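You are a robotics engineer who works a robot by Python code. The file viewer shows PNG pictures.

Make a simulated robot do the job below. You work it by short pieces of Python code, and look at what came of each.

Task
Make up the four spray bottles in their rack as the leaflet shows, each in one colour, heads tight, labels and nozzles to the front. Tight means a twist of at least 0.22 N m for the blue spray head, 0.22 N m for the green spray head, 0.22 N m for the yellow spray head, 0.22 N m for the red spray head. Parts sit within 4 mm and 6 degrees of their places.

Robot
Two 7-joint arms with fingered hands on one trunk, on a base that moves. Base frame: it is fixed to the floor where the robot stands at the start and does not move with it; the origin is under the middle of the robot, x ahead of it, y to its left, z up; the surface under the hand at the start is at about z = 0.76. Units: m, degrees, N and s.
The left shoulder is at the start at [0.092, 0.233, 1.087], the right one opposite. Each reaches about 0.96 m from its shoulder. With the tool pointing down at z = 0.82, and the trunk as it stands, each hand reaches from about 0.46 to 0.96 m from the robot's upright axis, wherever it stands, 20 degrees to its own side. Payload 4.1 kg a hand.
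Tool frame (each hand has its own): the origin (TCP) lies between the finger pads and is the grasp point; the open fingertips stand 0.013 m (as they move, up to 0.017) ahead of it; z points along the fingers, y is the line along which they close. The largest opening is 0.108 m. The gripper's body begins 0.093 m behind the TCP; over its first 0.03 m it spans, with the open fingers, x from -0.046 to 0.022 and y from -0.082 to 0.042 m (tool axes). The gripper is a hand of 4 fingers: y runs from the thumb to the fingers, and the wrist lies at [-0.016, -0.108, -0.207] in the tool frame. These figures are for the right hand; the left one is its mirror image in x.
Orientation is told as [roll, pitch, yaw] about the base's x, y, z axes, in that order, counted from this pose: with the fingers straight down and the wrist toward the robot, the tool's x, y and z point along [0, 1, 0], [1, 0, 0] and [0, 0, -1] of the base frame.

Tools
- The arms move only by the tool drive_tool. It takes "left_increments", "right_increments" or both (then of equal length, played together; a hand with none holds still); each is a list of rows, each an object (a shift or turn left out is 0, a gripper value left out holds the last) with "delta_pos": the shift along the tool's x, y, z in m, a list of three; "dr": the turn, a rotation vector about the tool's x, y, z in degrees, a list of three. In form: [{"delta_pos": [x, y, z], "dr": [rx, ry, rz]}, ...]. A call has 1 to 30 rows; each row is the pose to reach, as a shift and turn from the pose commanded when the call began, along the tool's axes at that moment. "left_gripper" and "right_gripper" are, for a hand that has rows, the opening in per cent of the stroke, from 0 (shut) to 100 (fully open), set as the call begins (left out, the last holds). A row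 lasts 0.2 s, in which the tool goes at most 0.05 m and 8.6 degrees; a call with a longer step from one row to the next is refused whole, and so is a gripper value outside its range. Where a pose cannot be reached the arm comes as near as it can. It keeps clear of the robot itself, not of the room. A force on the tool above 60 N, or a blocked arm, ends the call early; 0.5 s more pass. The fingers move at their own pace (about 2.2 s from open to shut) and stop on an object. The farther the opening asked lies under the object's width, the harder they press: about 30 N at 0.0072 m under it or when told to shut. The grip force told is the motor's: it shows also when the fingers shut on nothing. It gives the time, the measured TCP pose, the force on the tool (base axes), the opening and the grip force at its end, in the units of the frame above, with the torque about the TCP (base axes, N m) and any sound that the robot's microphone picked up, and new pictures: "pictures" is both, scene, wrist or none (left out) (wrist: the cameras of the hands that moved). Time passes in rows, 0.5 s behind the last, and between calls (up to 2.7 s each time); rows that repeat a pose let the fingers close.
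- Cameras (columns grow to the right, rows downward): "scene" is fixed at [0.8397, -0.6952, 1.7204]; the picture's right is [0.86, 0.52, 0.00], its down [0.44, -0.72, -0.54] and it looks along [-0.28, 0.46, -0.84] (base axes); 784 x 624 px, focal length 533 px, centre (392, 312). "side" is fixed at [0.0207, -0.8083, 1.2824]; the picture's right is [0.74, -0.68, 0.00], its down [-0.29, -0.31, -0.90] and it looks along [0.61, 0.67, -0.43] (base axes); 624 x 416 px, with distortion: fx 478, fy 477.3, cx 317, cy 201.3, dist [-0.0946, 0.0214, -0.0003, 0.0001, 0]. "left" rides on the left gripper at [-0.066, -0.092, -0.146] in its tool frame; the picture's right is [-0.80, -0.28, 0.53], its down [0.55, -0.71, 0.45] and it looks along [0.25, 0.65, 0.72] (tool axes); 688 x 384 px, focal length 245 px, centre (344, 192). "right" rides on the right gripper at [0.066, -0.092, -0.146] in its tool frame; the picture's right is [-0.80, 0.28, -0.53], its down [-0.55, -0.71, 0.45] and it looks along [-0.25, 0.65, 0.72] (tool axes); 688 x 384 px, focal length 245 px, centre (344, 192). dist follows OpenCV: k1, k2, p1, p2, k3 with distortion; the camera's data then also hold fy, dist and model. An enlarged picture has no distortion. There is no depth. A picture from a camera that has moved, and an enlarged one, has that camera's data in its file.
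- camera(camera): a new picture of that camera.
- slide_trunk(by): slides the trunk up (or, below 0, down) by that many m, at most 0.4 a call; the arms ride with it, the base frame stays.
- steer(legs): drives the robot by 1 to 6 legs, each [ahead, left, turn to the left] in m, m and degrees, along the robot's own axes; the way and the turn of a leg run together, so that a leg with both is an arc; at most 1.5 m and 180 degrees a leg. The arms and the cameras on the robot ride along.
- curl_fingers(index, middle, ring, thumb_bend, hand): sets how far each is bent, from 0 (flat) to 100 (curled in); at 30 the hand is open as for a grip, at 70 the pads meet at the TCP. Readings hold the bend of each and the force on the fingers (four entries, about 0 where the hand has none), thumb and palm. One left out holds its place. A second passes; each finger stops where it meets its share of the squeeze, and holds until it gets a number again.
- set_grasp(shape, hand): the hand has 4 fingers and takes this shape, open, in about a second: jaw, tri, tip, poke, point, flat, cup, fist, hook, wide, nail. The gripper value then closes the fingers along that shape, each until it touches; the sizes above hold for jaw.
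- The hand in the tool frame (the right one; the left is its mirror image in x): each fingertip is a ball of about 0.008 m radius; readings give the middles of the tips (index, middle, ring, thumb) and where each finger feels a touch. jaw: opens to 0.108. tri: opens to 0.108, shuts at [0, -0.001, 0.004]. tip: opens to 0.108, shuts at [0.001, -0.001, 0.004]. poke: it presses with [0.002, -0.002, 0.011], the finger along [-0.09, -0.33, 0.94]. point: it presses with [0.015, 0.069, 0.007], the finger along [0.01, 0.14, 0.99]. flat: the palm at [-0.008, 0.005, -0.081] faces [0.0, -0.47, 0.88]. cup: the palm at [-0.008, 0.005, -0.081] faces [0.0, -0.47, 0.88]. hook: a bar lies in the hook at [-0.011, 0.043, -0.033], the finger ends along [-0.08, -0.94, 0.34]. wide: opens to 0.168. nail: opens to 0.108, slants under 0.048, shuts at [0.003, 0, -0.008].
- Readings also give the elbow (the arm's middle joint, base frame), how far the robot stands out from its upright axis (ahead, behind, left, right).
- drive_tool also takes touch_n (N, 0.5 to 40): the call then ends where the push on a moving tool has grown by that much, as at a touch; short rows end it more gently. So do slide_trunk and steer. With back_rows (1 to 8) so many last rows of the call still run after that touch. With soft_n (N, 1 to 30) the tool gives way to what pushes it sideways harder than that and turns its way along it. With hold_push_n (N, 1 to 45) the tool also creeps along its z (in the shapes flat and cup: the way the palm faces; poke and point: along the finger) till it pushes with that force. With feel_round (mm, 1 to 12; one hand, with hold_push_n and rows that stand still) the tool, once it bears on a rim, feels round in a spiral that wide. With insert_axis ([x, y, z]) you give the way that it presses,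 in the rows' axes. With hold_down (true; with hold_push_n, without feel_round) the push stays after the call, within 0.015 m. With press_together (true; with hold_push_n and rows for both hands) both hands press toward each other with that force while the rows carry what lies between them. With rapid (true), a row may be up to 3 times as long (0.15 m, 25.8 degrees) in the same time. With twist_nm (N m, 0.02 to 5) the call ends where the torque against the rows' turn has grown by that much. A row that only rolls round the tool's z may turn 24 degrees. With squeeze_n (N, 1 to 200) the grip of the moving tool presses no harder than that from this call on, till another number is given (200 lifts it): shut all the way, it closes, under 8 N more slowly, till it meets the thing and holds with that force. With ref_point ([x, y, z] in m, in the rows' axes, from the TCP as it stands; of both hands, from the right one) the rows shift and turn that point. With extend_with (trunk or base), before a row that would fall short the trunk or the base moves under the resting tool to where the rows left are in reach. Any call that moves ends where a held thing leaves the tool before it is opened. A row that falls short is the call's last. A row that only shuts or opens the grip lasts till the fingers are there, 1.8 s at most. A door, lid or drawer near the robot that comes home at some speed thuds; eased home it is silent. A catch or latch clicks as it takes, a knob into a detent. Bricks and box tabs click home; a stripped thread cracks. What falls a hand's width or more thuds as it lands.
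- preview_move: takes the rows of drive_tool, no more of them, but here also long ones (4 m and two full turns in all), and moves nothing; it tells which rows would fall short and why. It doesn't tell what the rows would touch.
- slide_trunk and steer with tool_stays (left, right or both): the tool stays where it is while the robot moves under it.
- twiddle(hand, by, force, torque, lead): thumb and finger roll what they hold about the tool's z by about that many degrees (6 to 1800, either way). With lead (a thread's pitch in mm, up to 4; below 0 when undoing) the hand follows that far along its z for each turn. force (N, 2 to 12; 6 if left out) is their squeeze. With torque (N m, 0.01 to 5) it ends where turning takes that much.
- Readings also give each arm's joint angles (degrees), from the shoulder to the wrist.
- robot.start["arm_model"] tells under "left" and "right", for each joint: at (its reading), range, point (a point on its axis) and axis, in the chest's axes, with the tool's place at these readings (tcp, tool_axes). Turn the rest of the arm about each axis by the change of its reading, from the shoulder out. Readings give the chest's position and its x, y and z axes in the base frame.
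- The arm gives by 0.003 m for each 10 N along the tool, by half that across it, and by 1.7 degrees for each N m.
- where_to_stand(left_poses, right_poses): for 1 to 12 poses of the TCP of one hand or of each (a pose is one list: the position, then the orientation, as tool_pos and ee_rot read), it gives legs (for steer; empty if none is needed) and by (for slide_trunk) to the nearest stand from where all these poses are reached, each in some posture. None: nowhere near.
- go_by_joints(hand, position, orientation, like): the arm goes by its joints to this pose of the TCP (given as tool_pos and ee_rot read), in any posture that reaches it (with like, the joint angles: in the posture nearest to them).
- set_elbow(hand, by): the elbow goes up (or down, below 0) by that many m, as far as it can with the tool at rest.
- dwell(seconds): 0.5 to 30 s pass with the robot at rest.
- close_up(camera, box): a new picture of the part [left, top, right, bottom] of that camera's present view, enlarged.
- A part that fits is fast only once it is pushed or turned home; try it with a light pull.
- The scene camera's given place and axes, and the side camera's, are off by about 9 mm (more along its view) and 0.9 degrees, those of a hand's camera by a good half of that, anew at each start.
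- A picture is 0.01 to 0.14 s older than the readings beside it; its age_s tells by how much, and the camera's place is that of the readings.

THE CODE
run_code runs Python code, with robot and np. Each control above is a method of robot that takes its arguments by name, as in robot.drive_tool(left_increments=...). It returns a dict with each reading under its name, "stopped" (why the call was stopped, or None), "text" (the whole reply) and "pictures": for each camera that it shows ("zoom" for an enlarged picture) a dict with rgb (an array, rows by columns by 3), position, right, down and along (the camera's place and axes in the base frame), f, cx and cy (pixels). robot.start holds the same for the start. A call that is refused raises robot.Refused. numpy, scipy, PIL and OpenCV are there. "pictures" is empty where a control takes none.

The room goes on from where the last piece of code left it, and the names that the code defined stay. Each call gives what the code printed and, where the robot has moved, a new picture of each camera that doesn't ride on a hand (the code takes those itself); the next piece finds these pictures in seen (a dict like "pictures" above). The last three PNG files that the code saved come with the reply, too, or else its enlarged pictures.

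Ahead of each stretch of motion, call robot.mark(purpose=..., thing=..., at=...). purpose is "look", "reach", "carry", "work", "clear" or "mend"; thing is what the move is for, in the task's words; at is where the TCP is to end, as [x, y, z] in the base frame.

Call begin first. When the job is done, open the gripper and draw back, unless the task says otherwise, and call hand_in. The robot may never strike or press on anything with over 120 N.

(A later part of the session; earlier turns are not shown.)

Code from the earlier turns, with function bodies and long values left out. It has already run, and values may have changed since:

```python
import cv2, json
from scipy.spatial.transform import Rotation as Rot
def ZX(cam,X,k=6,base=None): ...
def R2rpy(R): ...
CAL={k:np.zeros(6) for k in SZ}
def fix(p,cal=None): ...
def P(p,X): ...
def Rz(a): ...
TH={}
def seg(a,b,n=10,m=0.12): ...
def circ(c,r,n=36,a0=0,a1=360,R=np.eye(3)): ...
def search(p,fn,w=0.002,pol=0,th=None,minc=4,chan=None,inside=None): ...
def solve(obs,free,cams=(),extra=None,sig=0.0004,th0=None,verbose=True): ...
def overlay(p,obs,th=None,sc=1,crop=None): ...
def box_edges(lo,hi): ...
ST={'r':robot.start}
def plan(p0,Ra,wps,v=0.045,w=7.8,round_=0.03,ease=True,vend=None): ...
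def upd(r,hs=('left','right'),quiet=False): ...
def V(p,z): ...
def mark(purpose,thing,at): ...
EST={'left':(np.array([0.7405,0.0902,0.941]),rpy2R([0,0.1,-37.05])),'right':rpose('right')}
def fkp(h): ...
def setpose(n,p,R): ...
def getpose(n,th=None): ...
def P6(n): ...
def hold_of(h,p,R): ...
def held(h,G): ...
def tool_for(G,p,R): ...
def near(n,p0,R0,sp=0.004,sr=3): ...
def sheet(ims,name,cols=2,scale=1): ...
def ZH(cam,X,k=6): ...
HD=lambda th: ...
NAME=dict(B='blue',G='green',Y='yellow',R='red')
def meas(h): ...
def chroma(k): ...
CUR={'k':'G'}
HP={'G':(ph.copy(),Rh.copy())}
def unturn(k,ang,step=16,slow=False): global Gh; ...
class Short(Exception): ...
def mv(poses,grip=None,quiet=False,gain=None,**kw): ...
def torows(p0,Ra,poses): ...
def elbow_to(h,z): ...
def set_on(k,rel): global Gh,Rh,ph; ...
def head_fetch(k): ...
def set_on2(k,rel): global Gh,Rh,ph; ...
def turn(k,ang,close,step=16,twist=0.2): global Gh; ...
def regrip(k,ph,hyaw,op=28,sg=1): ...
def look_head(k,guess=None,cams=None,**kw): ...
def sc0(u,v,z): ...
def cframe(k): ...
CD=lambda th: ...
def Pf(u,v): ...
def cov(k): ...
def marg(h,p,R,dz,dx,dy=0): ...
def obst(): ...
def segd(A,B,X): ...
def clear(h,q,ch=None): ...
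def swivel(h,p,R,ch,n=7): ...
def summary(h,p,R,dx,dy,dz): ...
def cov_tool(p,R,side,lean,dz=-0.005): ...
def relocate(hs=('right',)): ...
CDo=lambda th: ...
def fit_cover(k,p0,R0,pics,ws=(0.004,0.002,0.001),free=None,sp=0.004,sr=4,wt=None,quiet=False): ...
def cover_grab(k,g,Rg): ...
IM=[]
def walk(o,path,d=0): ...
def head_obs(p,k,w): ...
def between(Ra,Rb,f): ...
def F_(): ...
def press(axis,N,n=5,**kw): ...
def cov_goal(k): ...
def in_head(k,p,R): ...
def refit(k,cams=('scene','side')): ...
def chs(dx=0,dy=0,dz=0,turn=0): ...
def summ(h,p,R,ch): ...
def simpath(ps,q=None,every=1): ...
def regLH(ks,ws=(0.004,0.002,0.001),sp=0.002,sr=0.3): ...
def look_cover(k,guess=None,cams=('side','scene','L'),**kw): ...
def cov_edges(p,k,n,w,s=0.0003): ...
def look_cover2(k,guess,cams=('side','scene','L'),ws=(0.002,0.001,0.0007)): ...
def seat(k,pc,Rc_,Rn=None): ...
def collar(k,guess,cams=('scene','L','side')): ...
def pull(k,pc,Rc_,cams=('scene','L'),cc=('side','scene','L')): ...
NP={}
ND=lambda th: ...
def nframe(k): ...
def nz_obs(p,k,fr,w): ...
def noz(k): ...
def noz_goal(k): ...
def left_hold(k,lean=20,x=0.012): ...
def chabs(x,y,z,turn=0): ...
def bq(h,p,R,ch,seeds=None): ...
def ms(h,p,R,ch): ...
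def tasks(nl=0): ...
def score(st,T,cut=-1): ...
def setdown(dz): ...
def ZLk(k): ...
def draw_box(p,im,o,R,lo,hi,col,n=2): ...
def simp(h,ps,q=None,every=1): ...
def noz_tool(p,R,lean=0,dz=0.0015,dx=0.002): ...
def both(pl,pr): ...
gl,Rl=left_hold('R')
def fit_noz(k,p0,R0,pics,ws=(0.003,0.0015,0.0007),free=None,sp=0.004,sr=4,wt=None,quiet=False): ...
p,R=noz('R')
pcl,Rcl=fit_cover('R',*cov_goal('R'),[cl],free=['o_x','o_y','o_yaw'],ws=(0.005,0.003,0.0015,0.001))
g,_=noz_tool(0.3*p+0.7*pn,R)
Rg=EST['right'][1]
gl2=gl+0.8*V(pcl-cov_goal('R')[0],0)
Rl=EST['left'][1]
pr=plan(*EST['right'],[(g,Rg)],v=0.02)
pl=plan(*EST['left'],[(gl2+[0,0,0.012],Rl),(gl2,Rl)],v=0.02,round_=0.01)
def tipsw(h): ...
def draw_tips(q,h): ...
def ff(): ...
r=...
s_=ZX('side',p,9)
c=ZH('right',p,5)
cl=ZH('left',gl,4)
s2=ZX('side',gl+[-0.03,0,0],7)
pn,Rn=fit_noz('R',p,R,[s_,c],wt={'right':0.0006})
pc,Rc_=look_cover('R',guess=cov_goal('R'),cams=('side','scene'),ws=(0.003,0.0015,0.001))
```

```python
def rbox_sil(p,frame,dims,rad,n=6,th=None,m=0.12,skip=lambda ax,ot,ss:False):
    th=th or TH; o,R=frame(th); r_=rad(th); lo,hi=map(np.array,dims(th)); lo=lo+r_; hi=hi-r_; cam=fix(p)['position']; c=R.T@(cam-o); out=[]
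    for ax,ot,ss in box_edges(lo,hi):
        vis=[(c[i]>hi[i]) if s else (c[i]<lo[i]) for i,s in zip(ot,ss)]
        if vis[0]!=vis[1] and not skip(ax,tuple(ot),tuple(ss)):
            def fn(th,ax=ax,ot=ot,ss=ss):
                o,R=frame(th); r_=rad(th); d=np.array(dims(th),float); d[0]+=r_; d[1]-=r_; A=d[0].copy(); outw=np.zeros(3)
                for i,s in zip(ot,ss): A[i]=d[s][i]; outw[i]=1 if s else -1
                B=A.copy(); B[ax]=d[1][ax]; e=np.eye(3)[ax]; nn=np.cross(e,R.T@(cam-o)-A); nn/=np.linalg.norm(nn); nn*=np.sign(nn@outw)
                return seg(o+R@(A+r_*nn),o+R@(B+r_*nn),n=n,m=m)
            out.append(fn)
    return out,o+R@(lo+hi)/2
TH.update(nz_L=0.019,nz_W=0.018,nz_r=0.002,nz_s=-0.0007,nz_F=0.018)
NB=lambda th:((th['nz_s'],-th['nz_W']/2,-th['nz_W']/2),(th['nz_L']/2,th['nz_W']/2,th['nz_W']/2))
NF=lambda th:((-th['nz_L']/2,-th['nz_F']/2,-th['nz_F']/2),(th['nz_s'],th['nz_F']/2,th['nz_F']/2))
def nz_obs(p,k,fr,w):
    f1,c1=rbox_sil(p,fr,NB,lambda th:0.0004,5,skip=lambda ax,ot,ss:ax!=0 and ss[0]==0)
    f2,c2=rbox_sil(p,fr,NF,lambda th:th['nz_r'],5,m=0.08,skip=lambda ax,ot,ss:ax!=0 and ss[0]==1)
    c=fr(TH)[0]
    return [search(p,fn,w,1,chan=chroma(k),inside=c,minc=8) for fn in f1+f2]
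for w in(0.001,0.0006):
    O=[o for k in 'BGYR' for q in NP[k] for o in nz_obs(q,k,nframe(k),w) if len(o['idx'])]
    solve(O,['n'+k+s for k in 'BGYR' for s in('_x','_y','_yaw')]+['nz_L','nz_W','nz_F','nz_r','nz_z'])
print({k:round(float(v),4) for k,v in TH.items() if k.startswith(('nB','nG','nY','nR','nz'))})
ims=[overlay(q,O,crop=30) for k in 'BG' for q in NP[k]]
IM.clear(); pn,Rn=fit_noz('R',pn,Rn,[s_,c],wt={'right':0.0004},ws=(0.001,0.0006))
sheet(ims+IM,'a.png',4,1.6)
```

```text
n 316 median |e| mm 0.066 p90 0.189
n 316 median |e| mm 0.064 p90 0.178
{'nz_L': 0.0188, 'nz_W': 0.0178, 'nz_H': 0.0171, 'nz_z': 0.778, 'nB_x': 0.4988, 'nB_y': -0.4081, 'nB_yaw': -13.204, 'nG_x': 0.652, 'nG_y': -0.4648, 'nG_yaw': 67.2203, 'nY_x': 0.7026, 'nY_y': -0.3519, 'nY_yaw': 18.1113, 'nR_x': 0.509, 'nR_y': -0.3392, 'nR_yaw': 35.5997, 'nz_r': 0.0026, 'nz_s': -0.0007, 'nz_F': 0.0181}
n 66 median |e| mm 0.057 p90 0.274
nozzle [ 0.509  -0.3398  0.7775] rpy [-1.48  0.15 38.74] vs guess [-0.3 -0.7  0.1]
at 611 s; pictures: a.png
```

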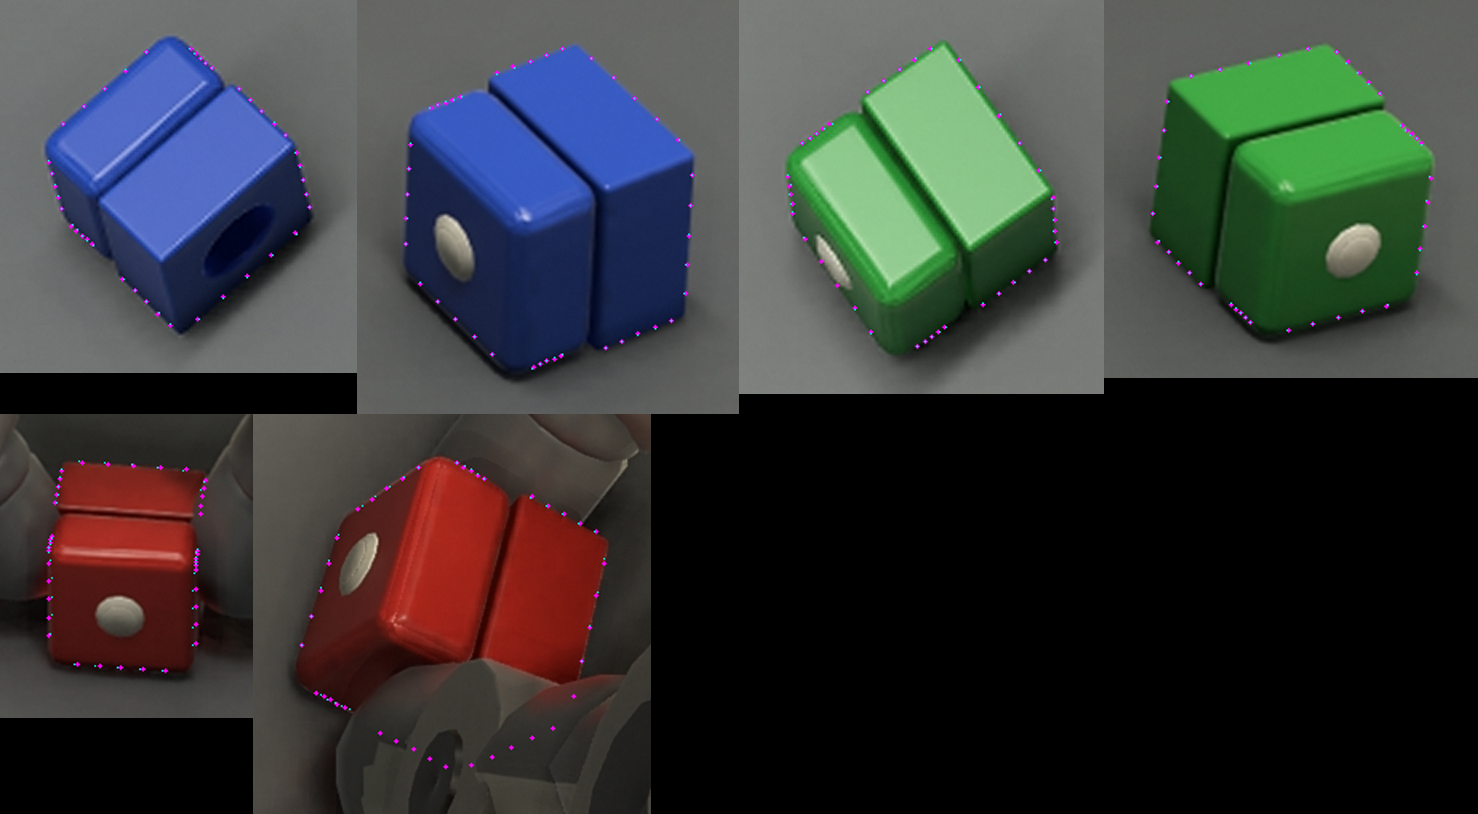

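```python
def noz_goal(k):
    p,R=HP[k]; R=Rz(Rot.from_matrix(R).as_euler('xyz',degrees=True)[2]); return p+R@[-0.0547-0.0094,0,-0.008],R
Gn=hold_of('right',pn,Rn); print(Gn[0])
pg,Rgo=noz_goal('R'); T,RT=tool_for(Gn,pg+Rgo@[-0.015,0,0],Rgo); print(T,R2rpy(RT))
t,Rt=EST['right']
wps=[(t+[0,0,0.04],Rt),(np.array([0.47,-0.335,0.92]),between(Rt,RT,0.35)),(np.array([0.40,-0.275,1.025]),between(Rt,RT,0.85)),(T+Rgo@[-0.012,-0.01,0.012],RT),(T,RT)]
ps=plan(t,Rt,wps,round_=0.025); tx=robot.preview_move(right_increments=torows(t,Rt,ps+[(T+Rgo@[0.02,0,0],RT)]))['text']; print(len(ps),tx[:300]); simp('right',ps,every=2)
```

```text
[ 0.0026 -0.0015  0.0062]
[ 0.4068 -0.1821  1.0097] [ 0.0937 -1.3868 78.2834]
11 every row is in reach
right fingertips at the last pose, as now bent (base frame): [[0.426, -0.173, 1.006], [0.433, -0.192, 1.07], [0.45, -0.198, 1.078], [0.422, -0.201, 1.006]]
r [ 0.51  -0.337  0.803] [ 23.  38. -55.  95.  76. -61. -69.] 0.0 [ 0.4  -0.68  1.14] 0.128
r [ 0.488 -0.336  0.877] [ 19.  44. -51. 113.  69. -62. -50.] 0.0 [ 0.38 -0.72  1.15] 0.128
r [ 0.452 -0.319  0.948] [ 13.  43. -47. 130.  54. -66. -26.] 0.0 [ 0.35 -0.73  1.14] 0.144
r [ 0.41  -0.283  1.01 ] [  9.  35. -47. 142.  36. -78.  -3.] 0.0 [ 0.31 -0.7   1.1 ] 0.164
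r [ 0.395 -0.212  1.022] [ 12.  22. -54. 138.  21. -85.   8.] 0.0 [ 0.31 -0.61  1.06] 0.133
r [ 0.407 -0.182  1.01 ] [ 13.  18. -55. 132.  19. -84.   8.] 0.0 [ 0.31 -0.59  1.06] 0.107
at 611 s; pictures: scene, side
```

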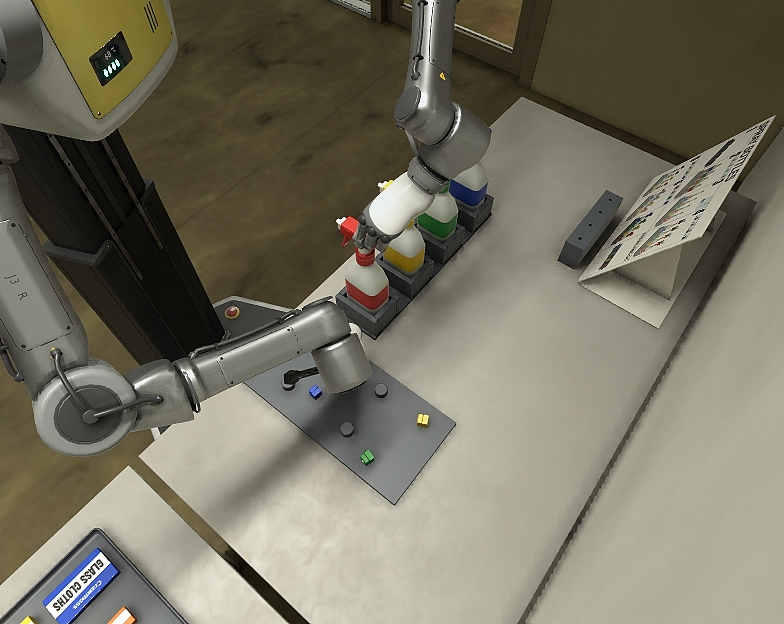

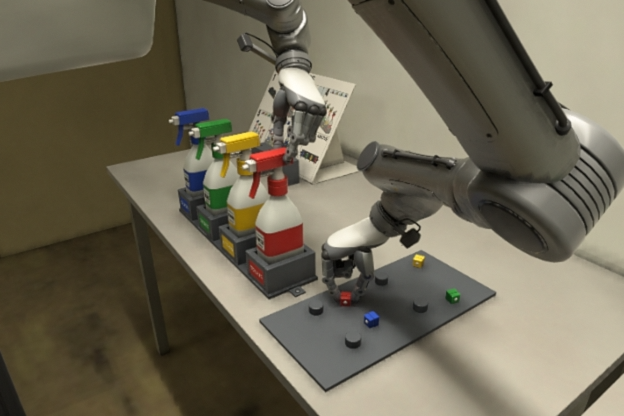

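```python
wps=[(t+[0,0,0.04],Rt),(np.array([0.48,-0.335,0.92]),between(Rt,RT,0.35)),(np.array([0.425,-0.28,1.015]),between(Rt,RT,0.8)),(T+Rgo@[-0.012,-0.015,0.010],RT),(T,RT)]
ps=plan(t,Rt,wps,round_=0.025); tx=robot.preview_move(right_increments=torows(t,Rt,ps))['text']; assert tx.startswith('every')
mark('carry','red nozzle',tool_for(Gn,pg,Rgo)[0])
r=mv({'right':ps}); ff()
gs=held('right',Gn); X=gs[0]+Rgo@[0.012,0,0]
pics=[ZX('side',X,9),ZH('right',X,4.5),ZH('left',X,5),ZX('scene',X,9)]
sheet(pics,'a.png',2)
```

```text
right pos [ 0.4056 -0.1821  1.01  ] rot [0.2, -1.3, 78.2] F [-0.5, 0.9, -0.2] T [0.0, 0.0, 0.0] w 0.0128 gf 14.0 ff [13.9, 0.0, 0.1, 0.1, 14.0, 0.0]
t 613.5 stopped: None ["right joints allow a turn about the tool's z of: [70.0, -80.0]"]
  est [ 0.406  -0.1824  1.0101] [ 0.14 -1.34 78.26] meas-tgt [-1.8 -0.6  0.8] fk-est [-3.6  0.6  2.3] q [14.8, 19.7, -57.2, 132.8, 18.6, -83.0, 11.3]
  left tips [[-0.0001, 0.0172, 0.0041], [0.0007, -0.0218, 0.0025]] ff [13.6, 0.0, 0.1, 0.0, 13.4, 0.0] w 0.0219 F [0.1, -0.3, -0.7] T [-0.04, -0.01, 0.01]
  right tips [[0.0023, 0.0118, 0.0036], [0.0007, -0.0154, 0.0031]] ff [13.9, 0.0, 0.1, 0.1, 14.0, 0.0] w 0.0128 F [-0.5, 0.9, -0.2] T [0.0, 0.0, 0.0]
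at 614 s; pictures: scene, side, a.png
```

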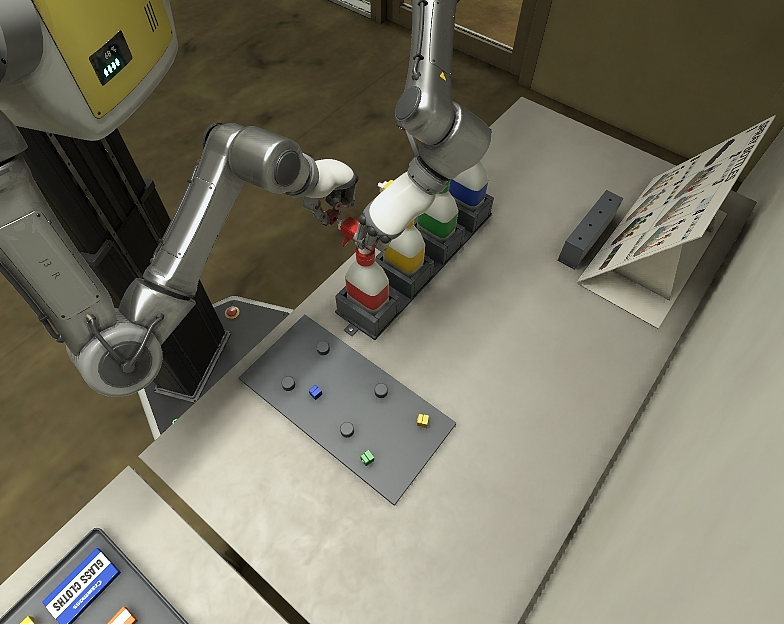

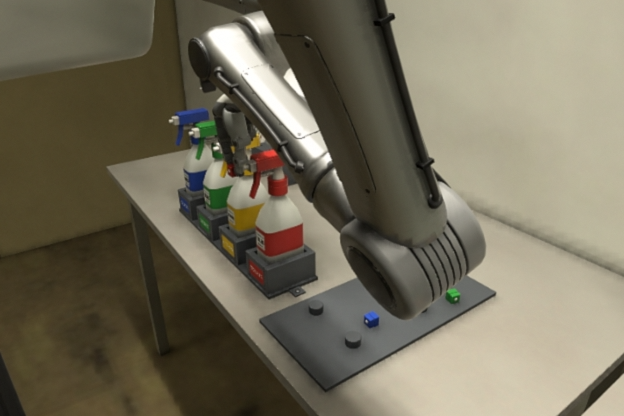

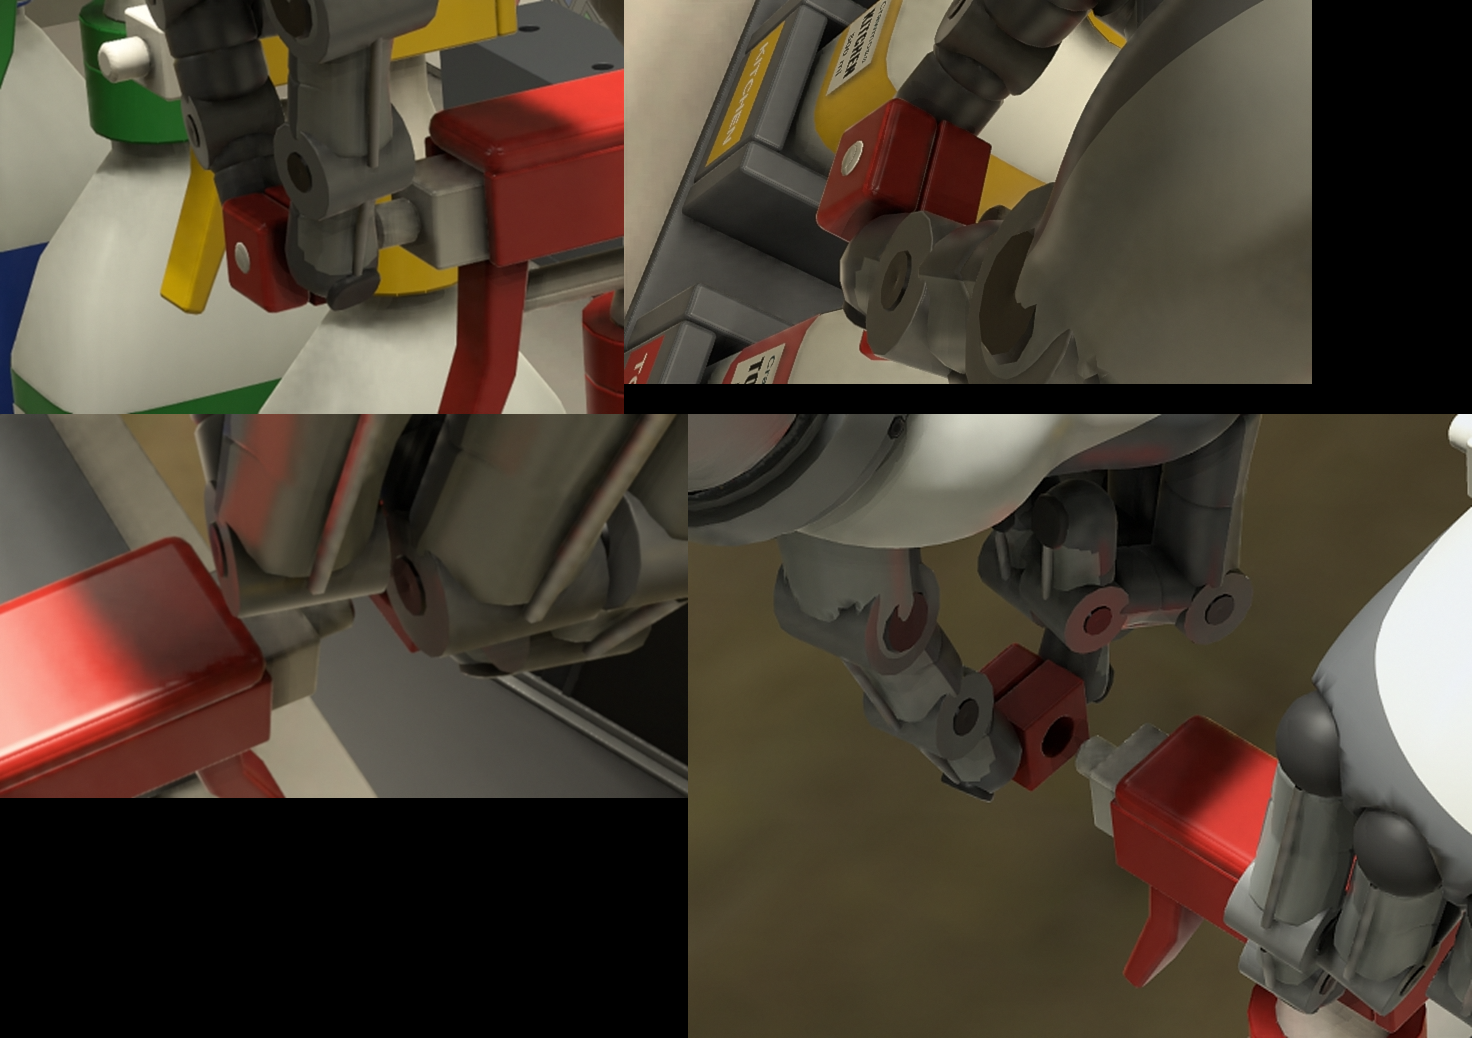

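```python
PEG=dict(r=0.004,x0=-0.0547,x1=-0.0637)
def front_obs(p,n,w):
    fr=lambda th:getpose(n,th); hd=np.array(HD(TH)); lo,hi=hd[0].copy(),hd[1].copy(); hi[0]=-0.0465
    O=[]
    fs,c=rbox_sil(p,fr,lambda th:(lo,hi),lambda th:0.0003,4,m=0.2,skip=lambda ax,ot,ss:ax!=0 and ss[0]==1)
    O+=[search(p,fn,w,0,inside=c,minc=6) for fn in fs]
    cam=fix(p)['position']
    for sg in(1,-1):
        def fn(th,sg=sg):
            o,R=fr(th); A=np.array([-0.0565,0,-0.008]); nn=np.cross([1,0,0],R.T@(cam-o)-A); nn*=sg/np.linalg.norm(nn)
            return seg(o+R@(A+PEG['r']*nn),o+R@(A+[-0.006,0,0]+PEG['r']*nn),5,0.05)
        O.append(search(p,fn,w,0,minc=6))
    return O
def draw_front(q,im,o,R):
    hd=np.array(HD(TH)); lo,hi=hd[0].copy(),hd[1].copy(); hi[0]=-0.0455
    draw_box(q,im,o,R,lo,hi,(0,255,0))
    for x in(PEG['x0'],PEG['x1']):
        Xc=circ([x,0,-0.008],PEG['r'],24,R=Rot.from_euler('y',90,degrees=True).as_matrix())[0]
        cv2.polylines(im,[(P(q,o+Xc@R.T)*16).astype(np.int32)],True,(0,255,0),1,cv2.LINE_AA,4)
def draw_noz(q,im,o,R):
    draw_box(q,im,o,R,*NB(TH),(255,0,255))
    Xc=circ([TH['nz_L']/2,0,0],0.0048,24,R=Rot.from_euler('y',90,degrees=True).as_matrix())[0]
    cv2.polylines(im,[(P(q,o+Xc@R.T)*16).astype(np.int32)],True,(0,255,255),1,cv2.LINE_AA,4)
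def look_noz(k,guess,cams=('side','scene'),ws=(0.003,0.0015,0.0007),hp=None,off=0.010):
    X=guess[0]+guess[1]@[off,0,0]
    pics=[ZX(cam,X,12) for cam in cams]
    pr=ZH('right',guess[0],5); pr['cam']='R2'; CAL['R2']=CAL['right'].copy(); c0=CAL['R2'].copy()
    setpose('o',*guess); nr=near('o',*guess,0.003,3)
    for w in ws:
        O=[o for q in pics+[pr] for o in nz_obs(q,k,lambda th:getpose('o',th),w)]
        for o in O: o['s']=0.00012 if o['p'] is pr else 0.0002
        solve([o for o in O if len(o['idx'])],P6('o'),['R2'],lambda th,cal:nr(th,cal)+list((cal['R2'][:3]-c0[:3])/0.0015)+list((cal['R2'][3:]-c0[3:])/np.radians(0.25)),verbose=w==ws[-1])
    p,R=getpose('o'); ims=[]
    hp=hp or (HP[k][0],noz_goal(k)[1])
    for q in pics:
        im=overlay(q,O); draw_front(q,im,*hp); draw_noz(q,im,p,R); ims.append(im)
    ims.append(overlay(pr,O)); ST['pics']=pics+[pr]; ST['ims']=ims
    print('R2',((CAL['R2']-c0)[:3]*1000).round(1),np.degrees((CAL['R2']-c0)[3:]).round(2))
    on_peg(p,R,hp); return p,R
def on_peg(p,R,hp):
    o,hR=hp; m=hR.T@(p+R@[TH['nz_L']/2,0,0]-o)-[-0.0547,0,-0.008]; e=Rot.from_matrix(hR.T@R).as_euler('xyz',degrees=True)
    print('mouth vs bar face mm',(m*1000).round(2),'rpy',e.round(2)); return m,e
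pn,Rn=look_noz('R',gs)
sheet(ST['ims']+ST['pics'][:2],'a.png',3,1)
```

```text
n 78 median |e| mm 0.034 p90 0.173
R2 [-0.  -0.1 -2. ] [ 0.07 -0.04 -0.17]
mouth vs bar face mm [-16.01  -0.67   0.24] rpy [-0.48  0.76  0.44]
at 614 s; pictures: none, as the robot has not moved
```

View a.png

```text
The path a.png is not an absolute path, it should start with `/`. Maybe you meant /a.png?
```

```python
sheet(ST['ims'][:2],'b.png',2,1.2); print(len(ST['ims']))
```

```text
3
at 614 s; pictures: b.png
```

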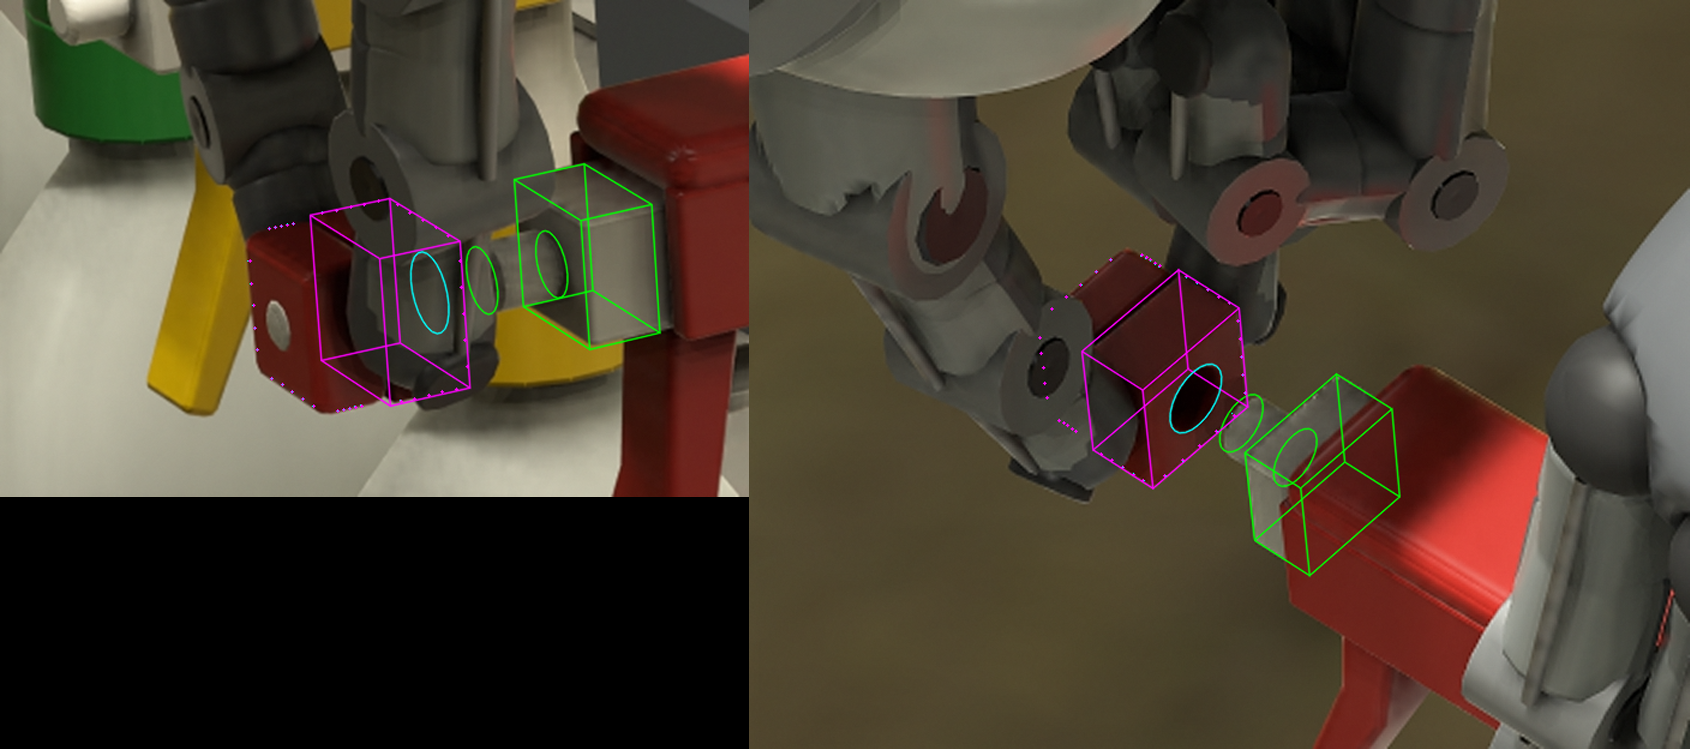

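```python
def fit_front(k,pics,ws=(0.0012,0.0006),free=('f_x','f_y','f_z'),guess=None):
    hp=guess or (HP[k][0],noz_goal(k)[1]); setpose('f',*hp)
    for w in ws:
        O=[o for q in pics for o in front_obs(q,'f',w) if len(o['idx'])]
        solve(O,list(free),extra=near('f',*hp,0.001,1),sig=0.0002,verbose=w==ws[-1])
    o,R=getpose('f'); print('head front moved mm',(R.T@(o-hp[0])*1000).round(2)); ST['fo']=O; return o,R
hp=fit_front('R',ST['pics'][:2]); m,e=on_peg(pn,Rn,hp)
def push_on(k,m,hp,N=5,over=0.005):
    t,Rt=EST['right']; hR=hp[1]; cor=hR@[0,-m[1],-m[2]]; D=-m[0]
    mark('work',NAME[k]+' nozzle',t+cor+hR@[D,0,0])
    gaps=[max(D-0.002,0.0125),0.011,0.009,0.007,0.005,0.003,0.0015,0]+list(-np.arange(0.0015,over+1e-4,0.0015))
    ps=[(t+cor+hR@[D-x,0,0],Rt) for x in gaps]; f0=fkp('right')
    r=mv({'right':ps},touch_n=N); ff(); print('fk moved',(hR.T@(fkp('right')-f0)*1000).round(1))
    return EST['right'][0]-t
assert abs(m[1])<0.0016 and abs(m[2])<0.0012
d=push_on('R',m,hp)
pn,Rn=look_noz('R',(pn+d,Rn),hp=hp)
hp2=fit_front('R',ST['pics'][:2],guess=hp); on_peg(pn,Rn,hp2)
sheet(ST['ims']+ST['pics'][:2],'c.png',3,0.9)
```

```text
n 39 median |e| mm 0.142 p90 0.249
head front moved mm [ 0.29 -0.19  0.17]
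mouth vs bar face mm [-16.3   -0.48   0.07] rpy [-0.48  0.76  0.44]
right pos [ 0.4174 -0.1817  1.0115] rot [0.1, -1.4, 78.2] F [-0.2, 0.3, -0.6] T [0.02, 0.0, -0.01] w 0.0128 gf 14.1 ff [14.6, 0.1, 0.0, 0.0, 14.9, 0.1]
t 615.6 stopped: stopped in row 8 (right hand): the force on the tool changed by as much as was asked; the commanded pose now lies on the row's line, as far along as the tool got ["right joints allow a turn about the tool's z of: [70.0, -80.0]", 'heard: pop', "stopped in row 8 (right hand): the force on the tool changed by as much as was asked; the commanded pose now lies on the row's line, as far along as the tool got"]
  est [ 0.4177 -0.1828  1.0107] [ 0.15 -1.42 78.24] meas-tgt [-9.7  2.3  0.6] fk-est [-3.2  0.4  2.3] q [15.7, 20.3, -55.8, 132.0, 20.4, -82.2, 10.7]
SOUND ['heard: pop']
  left tips [[-0.0001, 0.0172, 0.0041], [0.0002, -0.021, 0.0032]] ff [13.5, 0.1, 0.0, 0.0, 13.6, 0.1] w 0.0217 F [0.3, 0.4, -0.3] T [-0.03, 0.01, -0.01]
  right tips [[0.0023, 0.0118, 0.0036], [0.0007, -0.0154, 0.0031]] ff [14.6, 0.1, 0.0, 0.0, 14.9, 0.1] w 0.0128 F [-0.2, 0.3, -0.6] T [0.02, 0.0, -0.01]
fk moved [12.   1.2  0.7]
n 70 median |e| mm 0.042 p90 0.140
R2 [-0.1  0.2 -1.8] [ 0.04 -0.01 -0.17]
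mouth vs bar face mm [-4.47  0.7   0.64] rpy [-0.71  0.17  0.16]
n 26 median |e| mm 0.136 p90 0.389
head front moved mm [1.01 0.63 0.51]
mouth vs bar face mm [-5.48  0.08  0.13] rpy [-0.71  0.17  0.16]
at 616 s; pictures: scene, side, c.png
```

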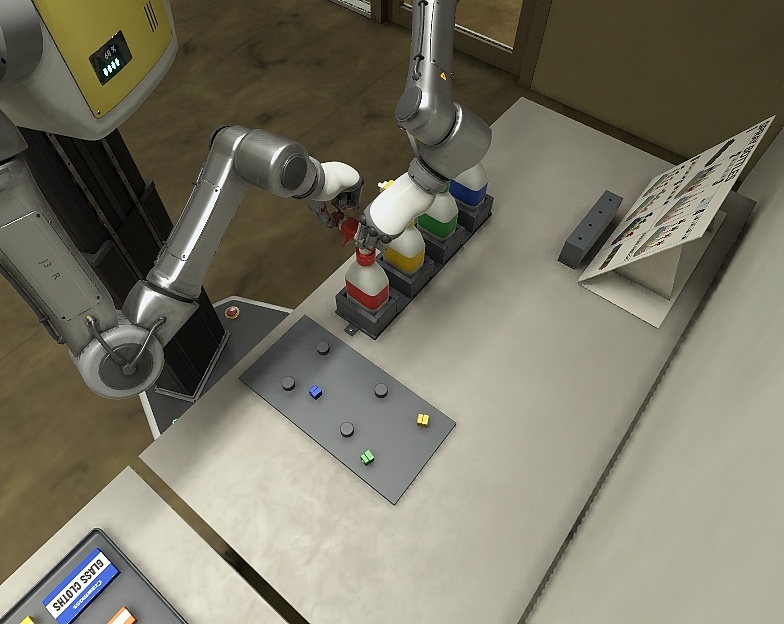

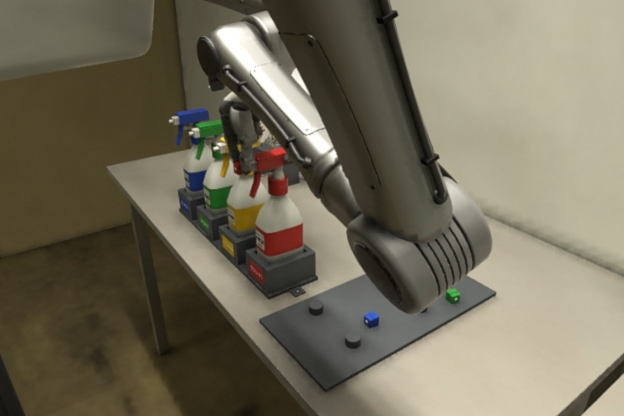

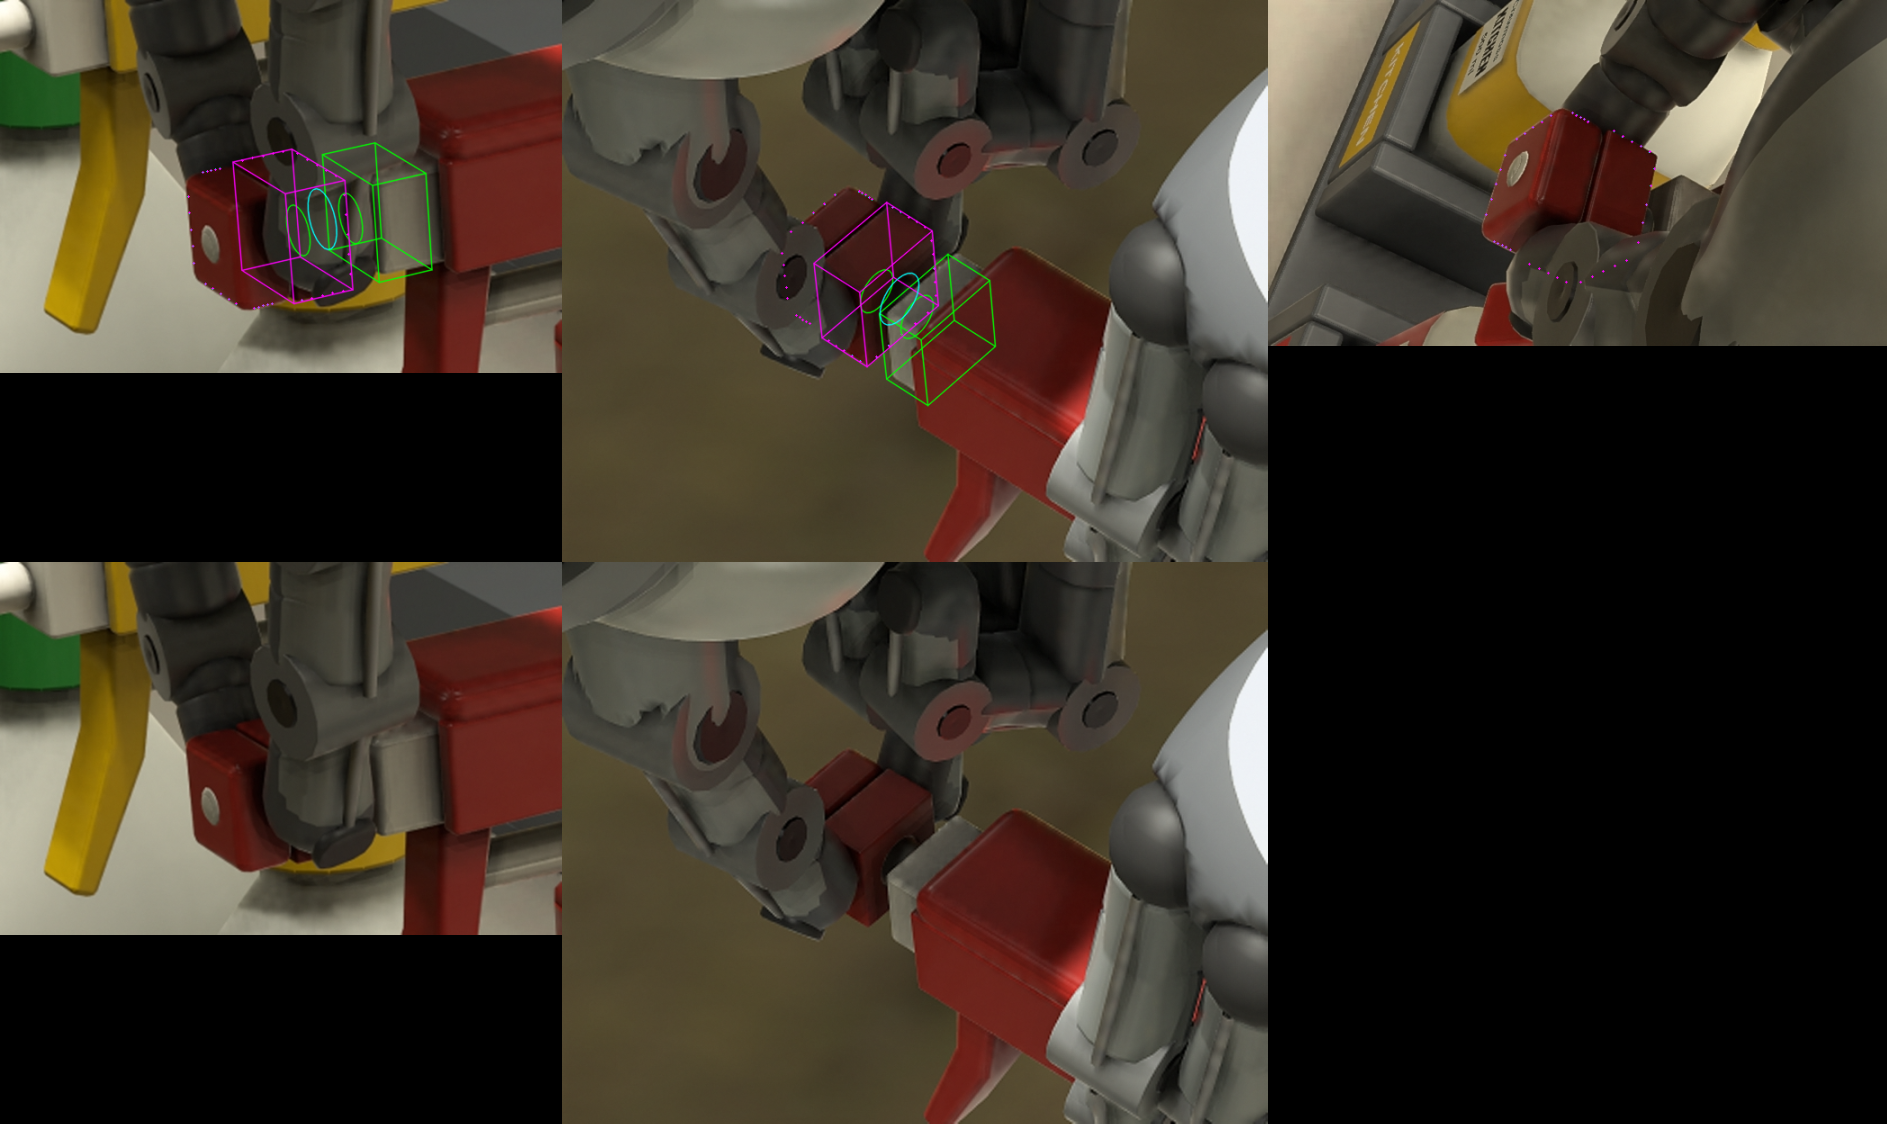

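```python
t,Rt=EST['right']; hR=hp[1]; f0=fkp('right')
ps=[(t+hR@[x,0,0],Rt) for x in np.arange(0.0015,0.0136,0.0015)]
r=mv({'right':ps},touch_n=12); ff(); print('fk moved',(hR.T@(fkp('right')-f0)*1000).round(1))
d=fkp('right')-f0
pn,Rn=look_noz('R',(pn+d,Rn),hp=hp2)
hp3=fit_front('R',ST['pics'][:2],guess=hp2,ws=(0.002,0.001,0.0006)); on_peg(pn,Rn,hp3)
sheet(ST['ims']+ST['pics'][:2],'a.png',3,0.9)
```

```text
right pos [ 0.4277 -0.1841  1.0116] rot [0.4, -1.5, 78.4] F [-10.9, 1.7, 2.9] T [-0.02, 0.02, 0.04] w 0.0128 gf 14.3 ff [15.5, 0.0, 0.1, 0.0, 15.9, 0.0]
t 618.0 stopped: None ["right joints allow a turn about the tool's z of: [70.0, -80.0]", 'heard: snap']
  est [ 0.4306 -0.1848  1.0109] [ 0.18 -1.43 78.26] meas-tgt [-3.7 -1.1  0.8] fk-est [-4.9  0.5  3.3] q [16.6, 21.1, -54.4, 131.5, 22.6, -81.6, 10.1]
SOUND ['heard: snap']
  left tips [[-0.0001, 0.0172, 0.0041], [0.0007, -0.0197, 0.003]] ff [13.0, 0.0, 0.0, 0.2, 13.1, 0.0] w 0.0215 F [8.1, -1.4, 1.6] T [0.01, -0.03, -0.02]
  right tips [[0.0023, 0.0118, 0.0036], [0.0007, -0.0154, 0.0031]] ff [15.5, 0.0, 0.1, 0.0, 15.9, 0.0] w 0.0128 F [-10.9, 1.7, 2.9] T [-0.02, 0.02, 0.04]
fk moved [11.3 -0.4  1.1]
n 69 median |e| mm 0.052 p90 0.147
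R2 [-1.5 -0.9 -3.7] [ 0.11 -0.14 -0.16]
mouth vs bar face mm [ 3.55 -0.75  1.6 ] rpy [-1.16  1.91  1.24]
n 17 median |e| mm 0.218 p90 0.349
head front moved mm [ 1.28  1.73 -2.29]
mouth vs bar face mm [ 2.27 -2.48  3.89] rpy [-1.16  1.91  1.24]
at 618 s; pictures: scene, side, a.png
```

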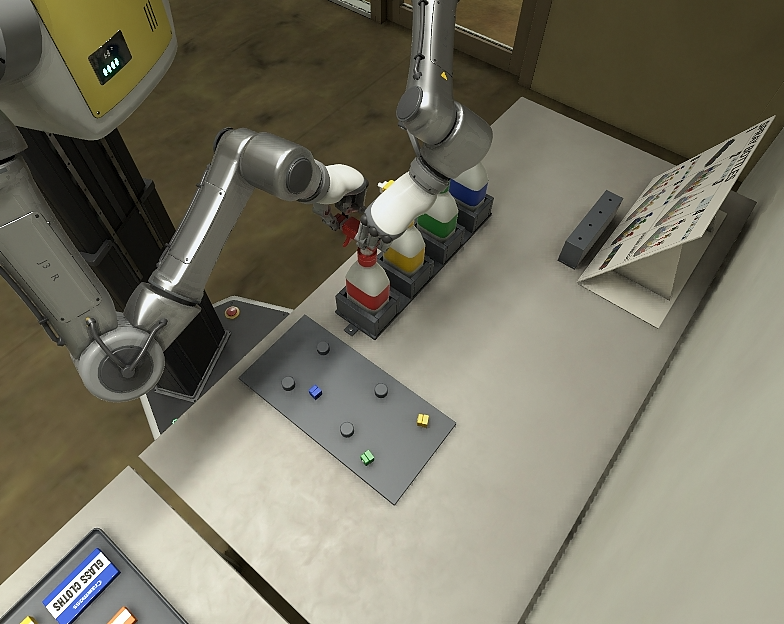

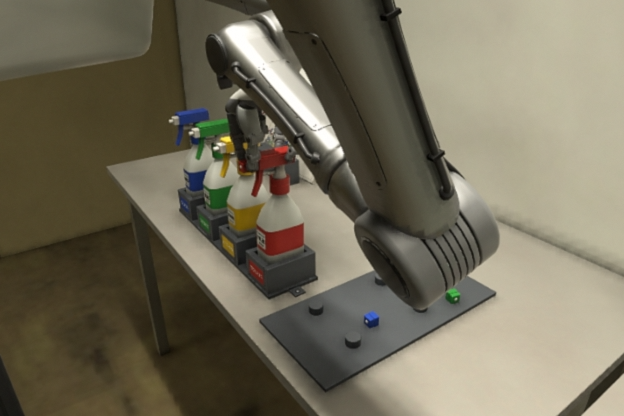

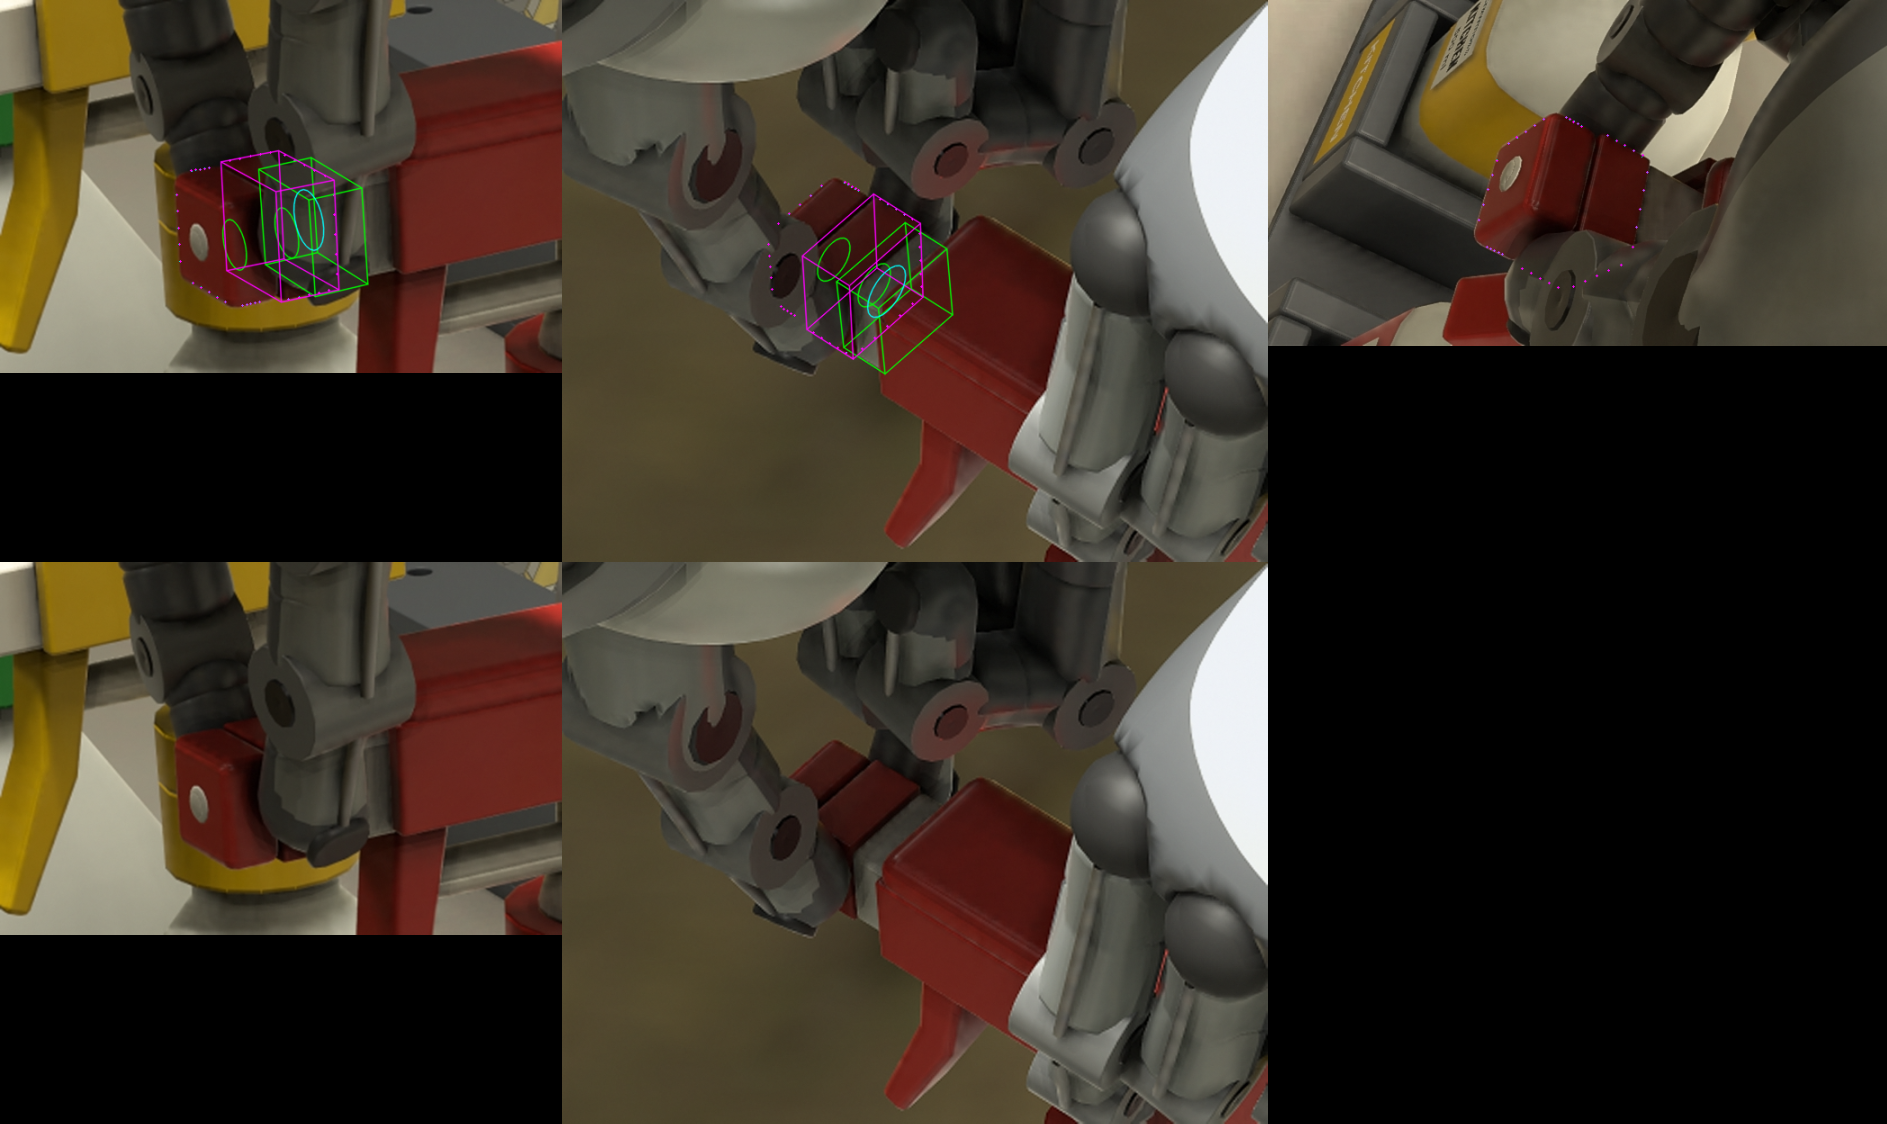

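```python
t,Rt=EST['right']
ps=[(t+hR@[-x,0,0],Rt) for x in (0.004,0.008,0.0105,0.011,0.011)]
r=mv({'right':ps},gain=0); ff()
pn,Rn=look_noz('R',(pn+hR@[-0.005,0,-0.001],Rn),hp=hp)
hp3=fit_front('R',ST['pics'][:2],guess=hp,ws=(0.0015,0.001,0.0006)); on_peg(pn,Rn,hp3)
collar('R',HP['R'],('scene','side'))
sheet(ST['ims']+ST['pics'][:2],'b.png',3,0.9)
```

```text
right pos [ 0.4198 -0.1839  1.0101] rot [0.1, -1.4, 78.3] F [1.5, 0.5, -1.8] T [0.0, 0.0, 0.06] w 0.0126 gf 13.8 ff [15.5, 0.1, 0.0, 0.0, 15.1, 0.0]
t 620.2 stopped: None ["right joints allow a turn about the tool's z of: [70.0, -80.0]"]
  est [ 0.4197 -0.1833  1.0109] [ 0.18 -1.43 78.26] meas-tgt [-0.  -1.8 -0.8] fk-est [-1.6 -1.7  0.2] q [15.8, 20.7, -55.5, 131.9, 20.9, -81.8, 10.5]
  left tips [[-0.0004, 0.0165, 0.0039], [0.0017, -0.0199, 0.0025]] ff [13.7, 0.1, 0.1, 0.1, 13.2, 0.0] w 0.0221 F [-1.9, -0.1, 0.5] T [0.04, 0.01, 0.03]
  right tips [[0.0023, 0.0118, 0.0036], [0.0007, -0.0154, 0.0031]] ff [15.5, 0.1, 0.0, 0.0, 15.1, 0.0] w 0.0126 F [1.5, 0.5, -1.8] T [0.0, 0.0, 0.06]
n 67 median |e| mm 0.038 p90 0.152
R2 [-0.1  1.5 -1.5] [-0.04 -0.02 -0.18]
mouth vs bar face mm [-1.67 -0.33 -0.05] rpy [-1.08  0.59  0.86]
n 18 median |e| mm 0.083 p90 0.305
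head front moved mm [-0.87 -0.5   0.08]
mouth vs bar face mm [-0.8   0.16 -0.12] rpy [-1.08  0.59  0.86]
collar vs rest mm [-0.67  0.58 -0.13]
at 620 s; pictures: scene, side, b.png
```

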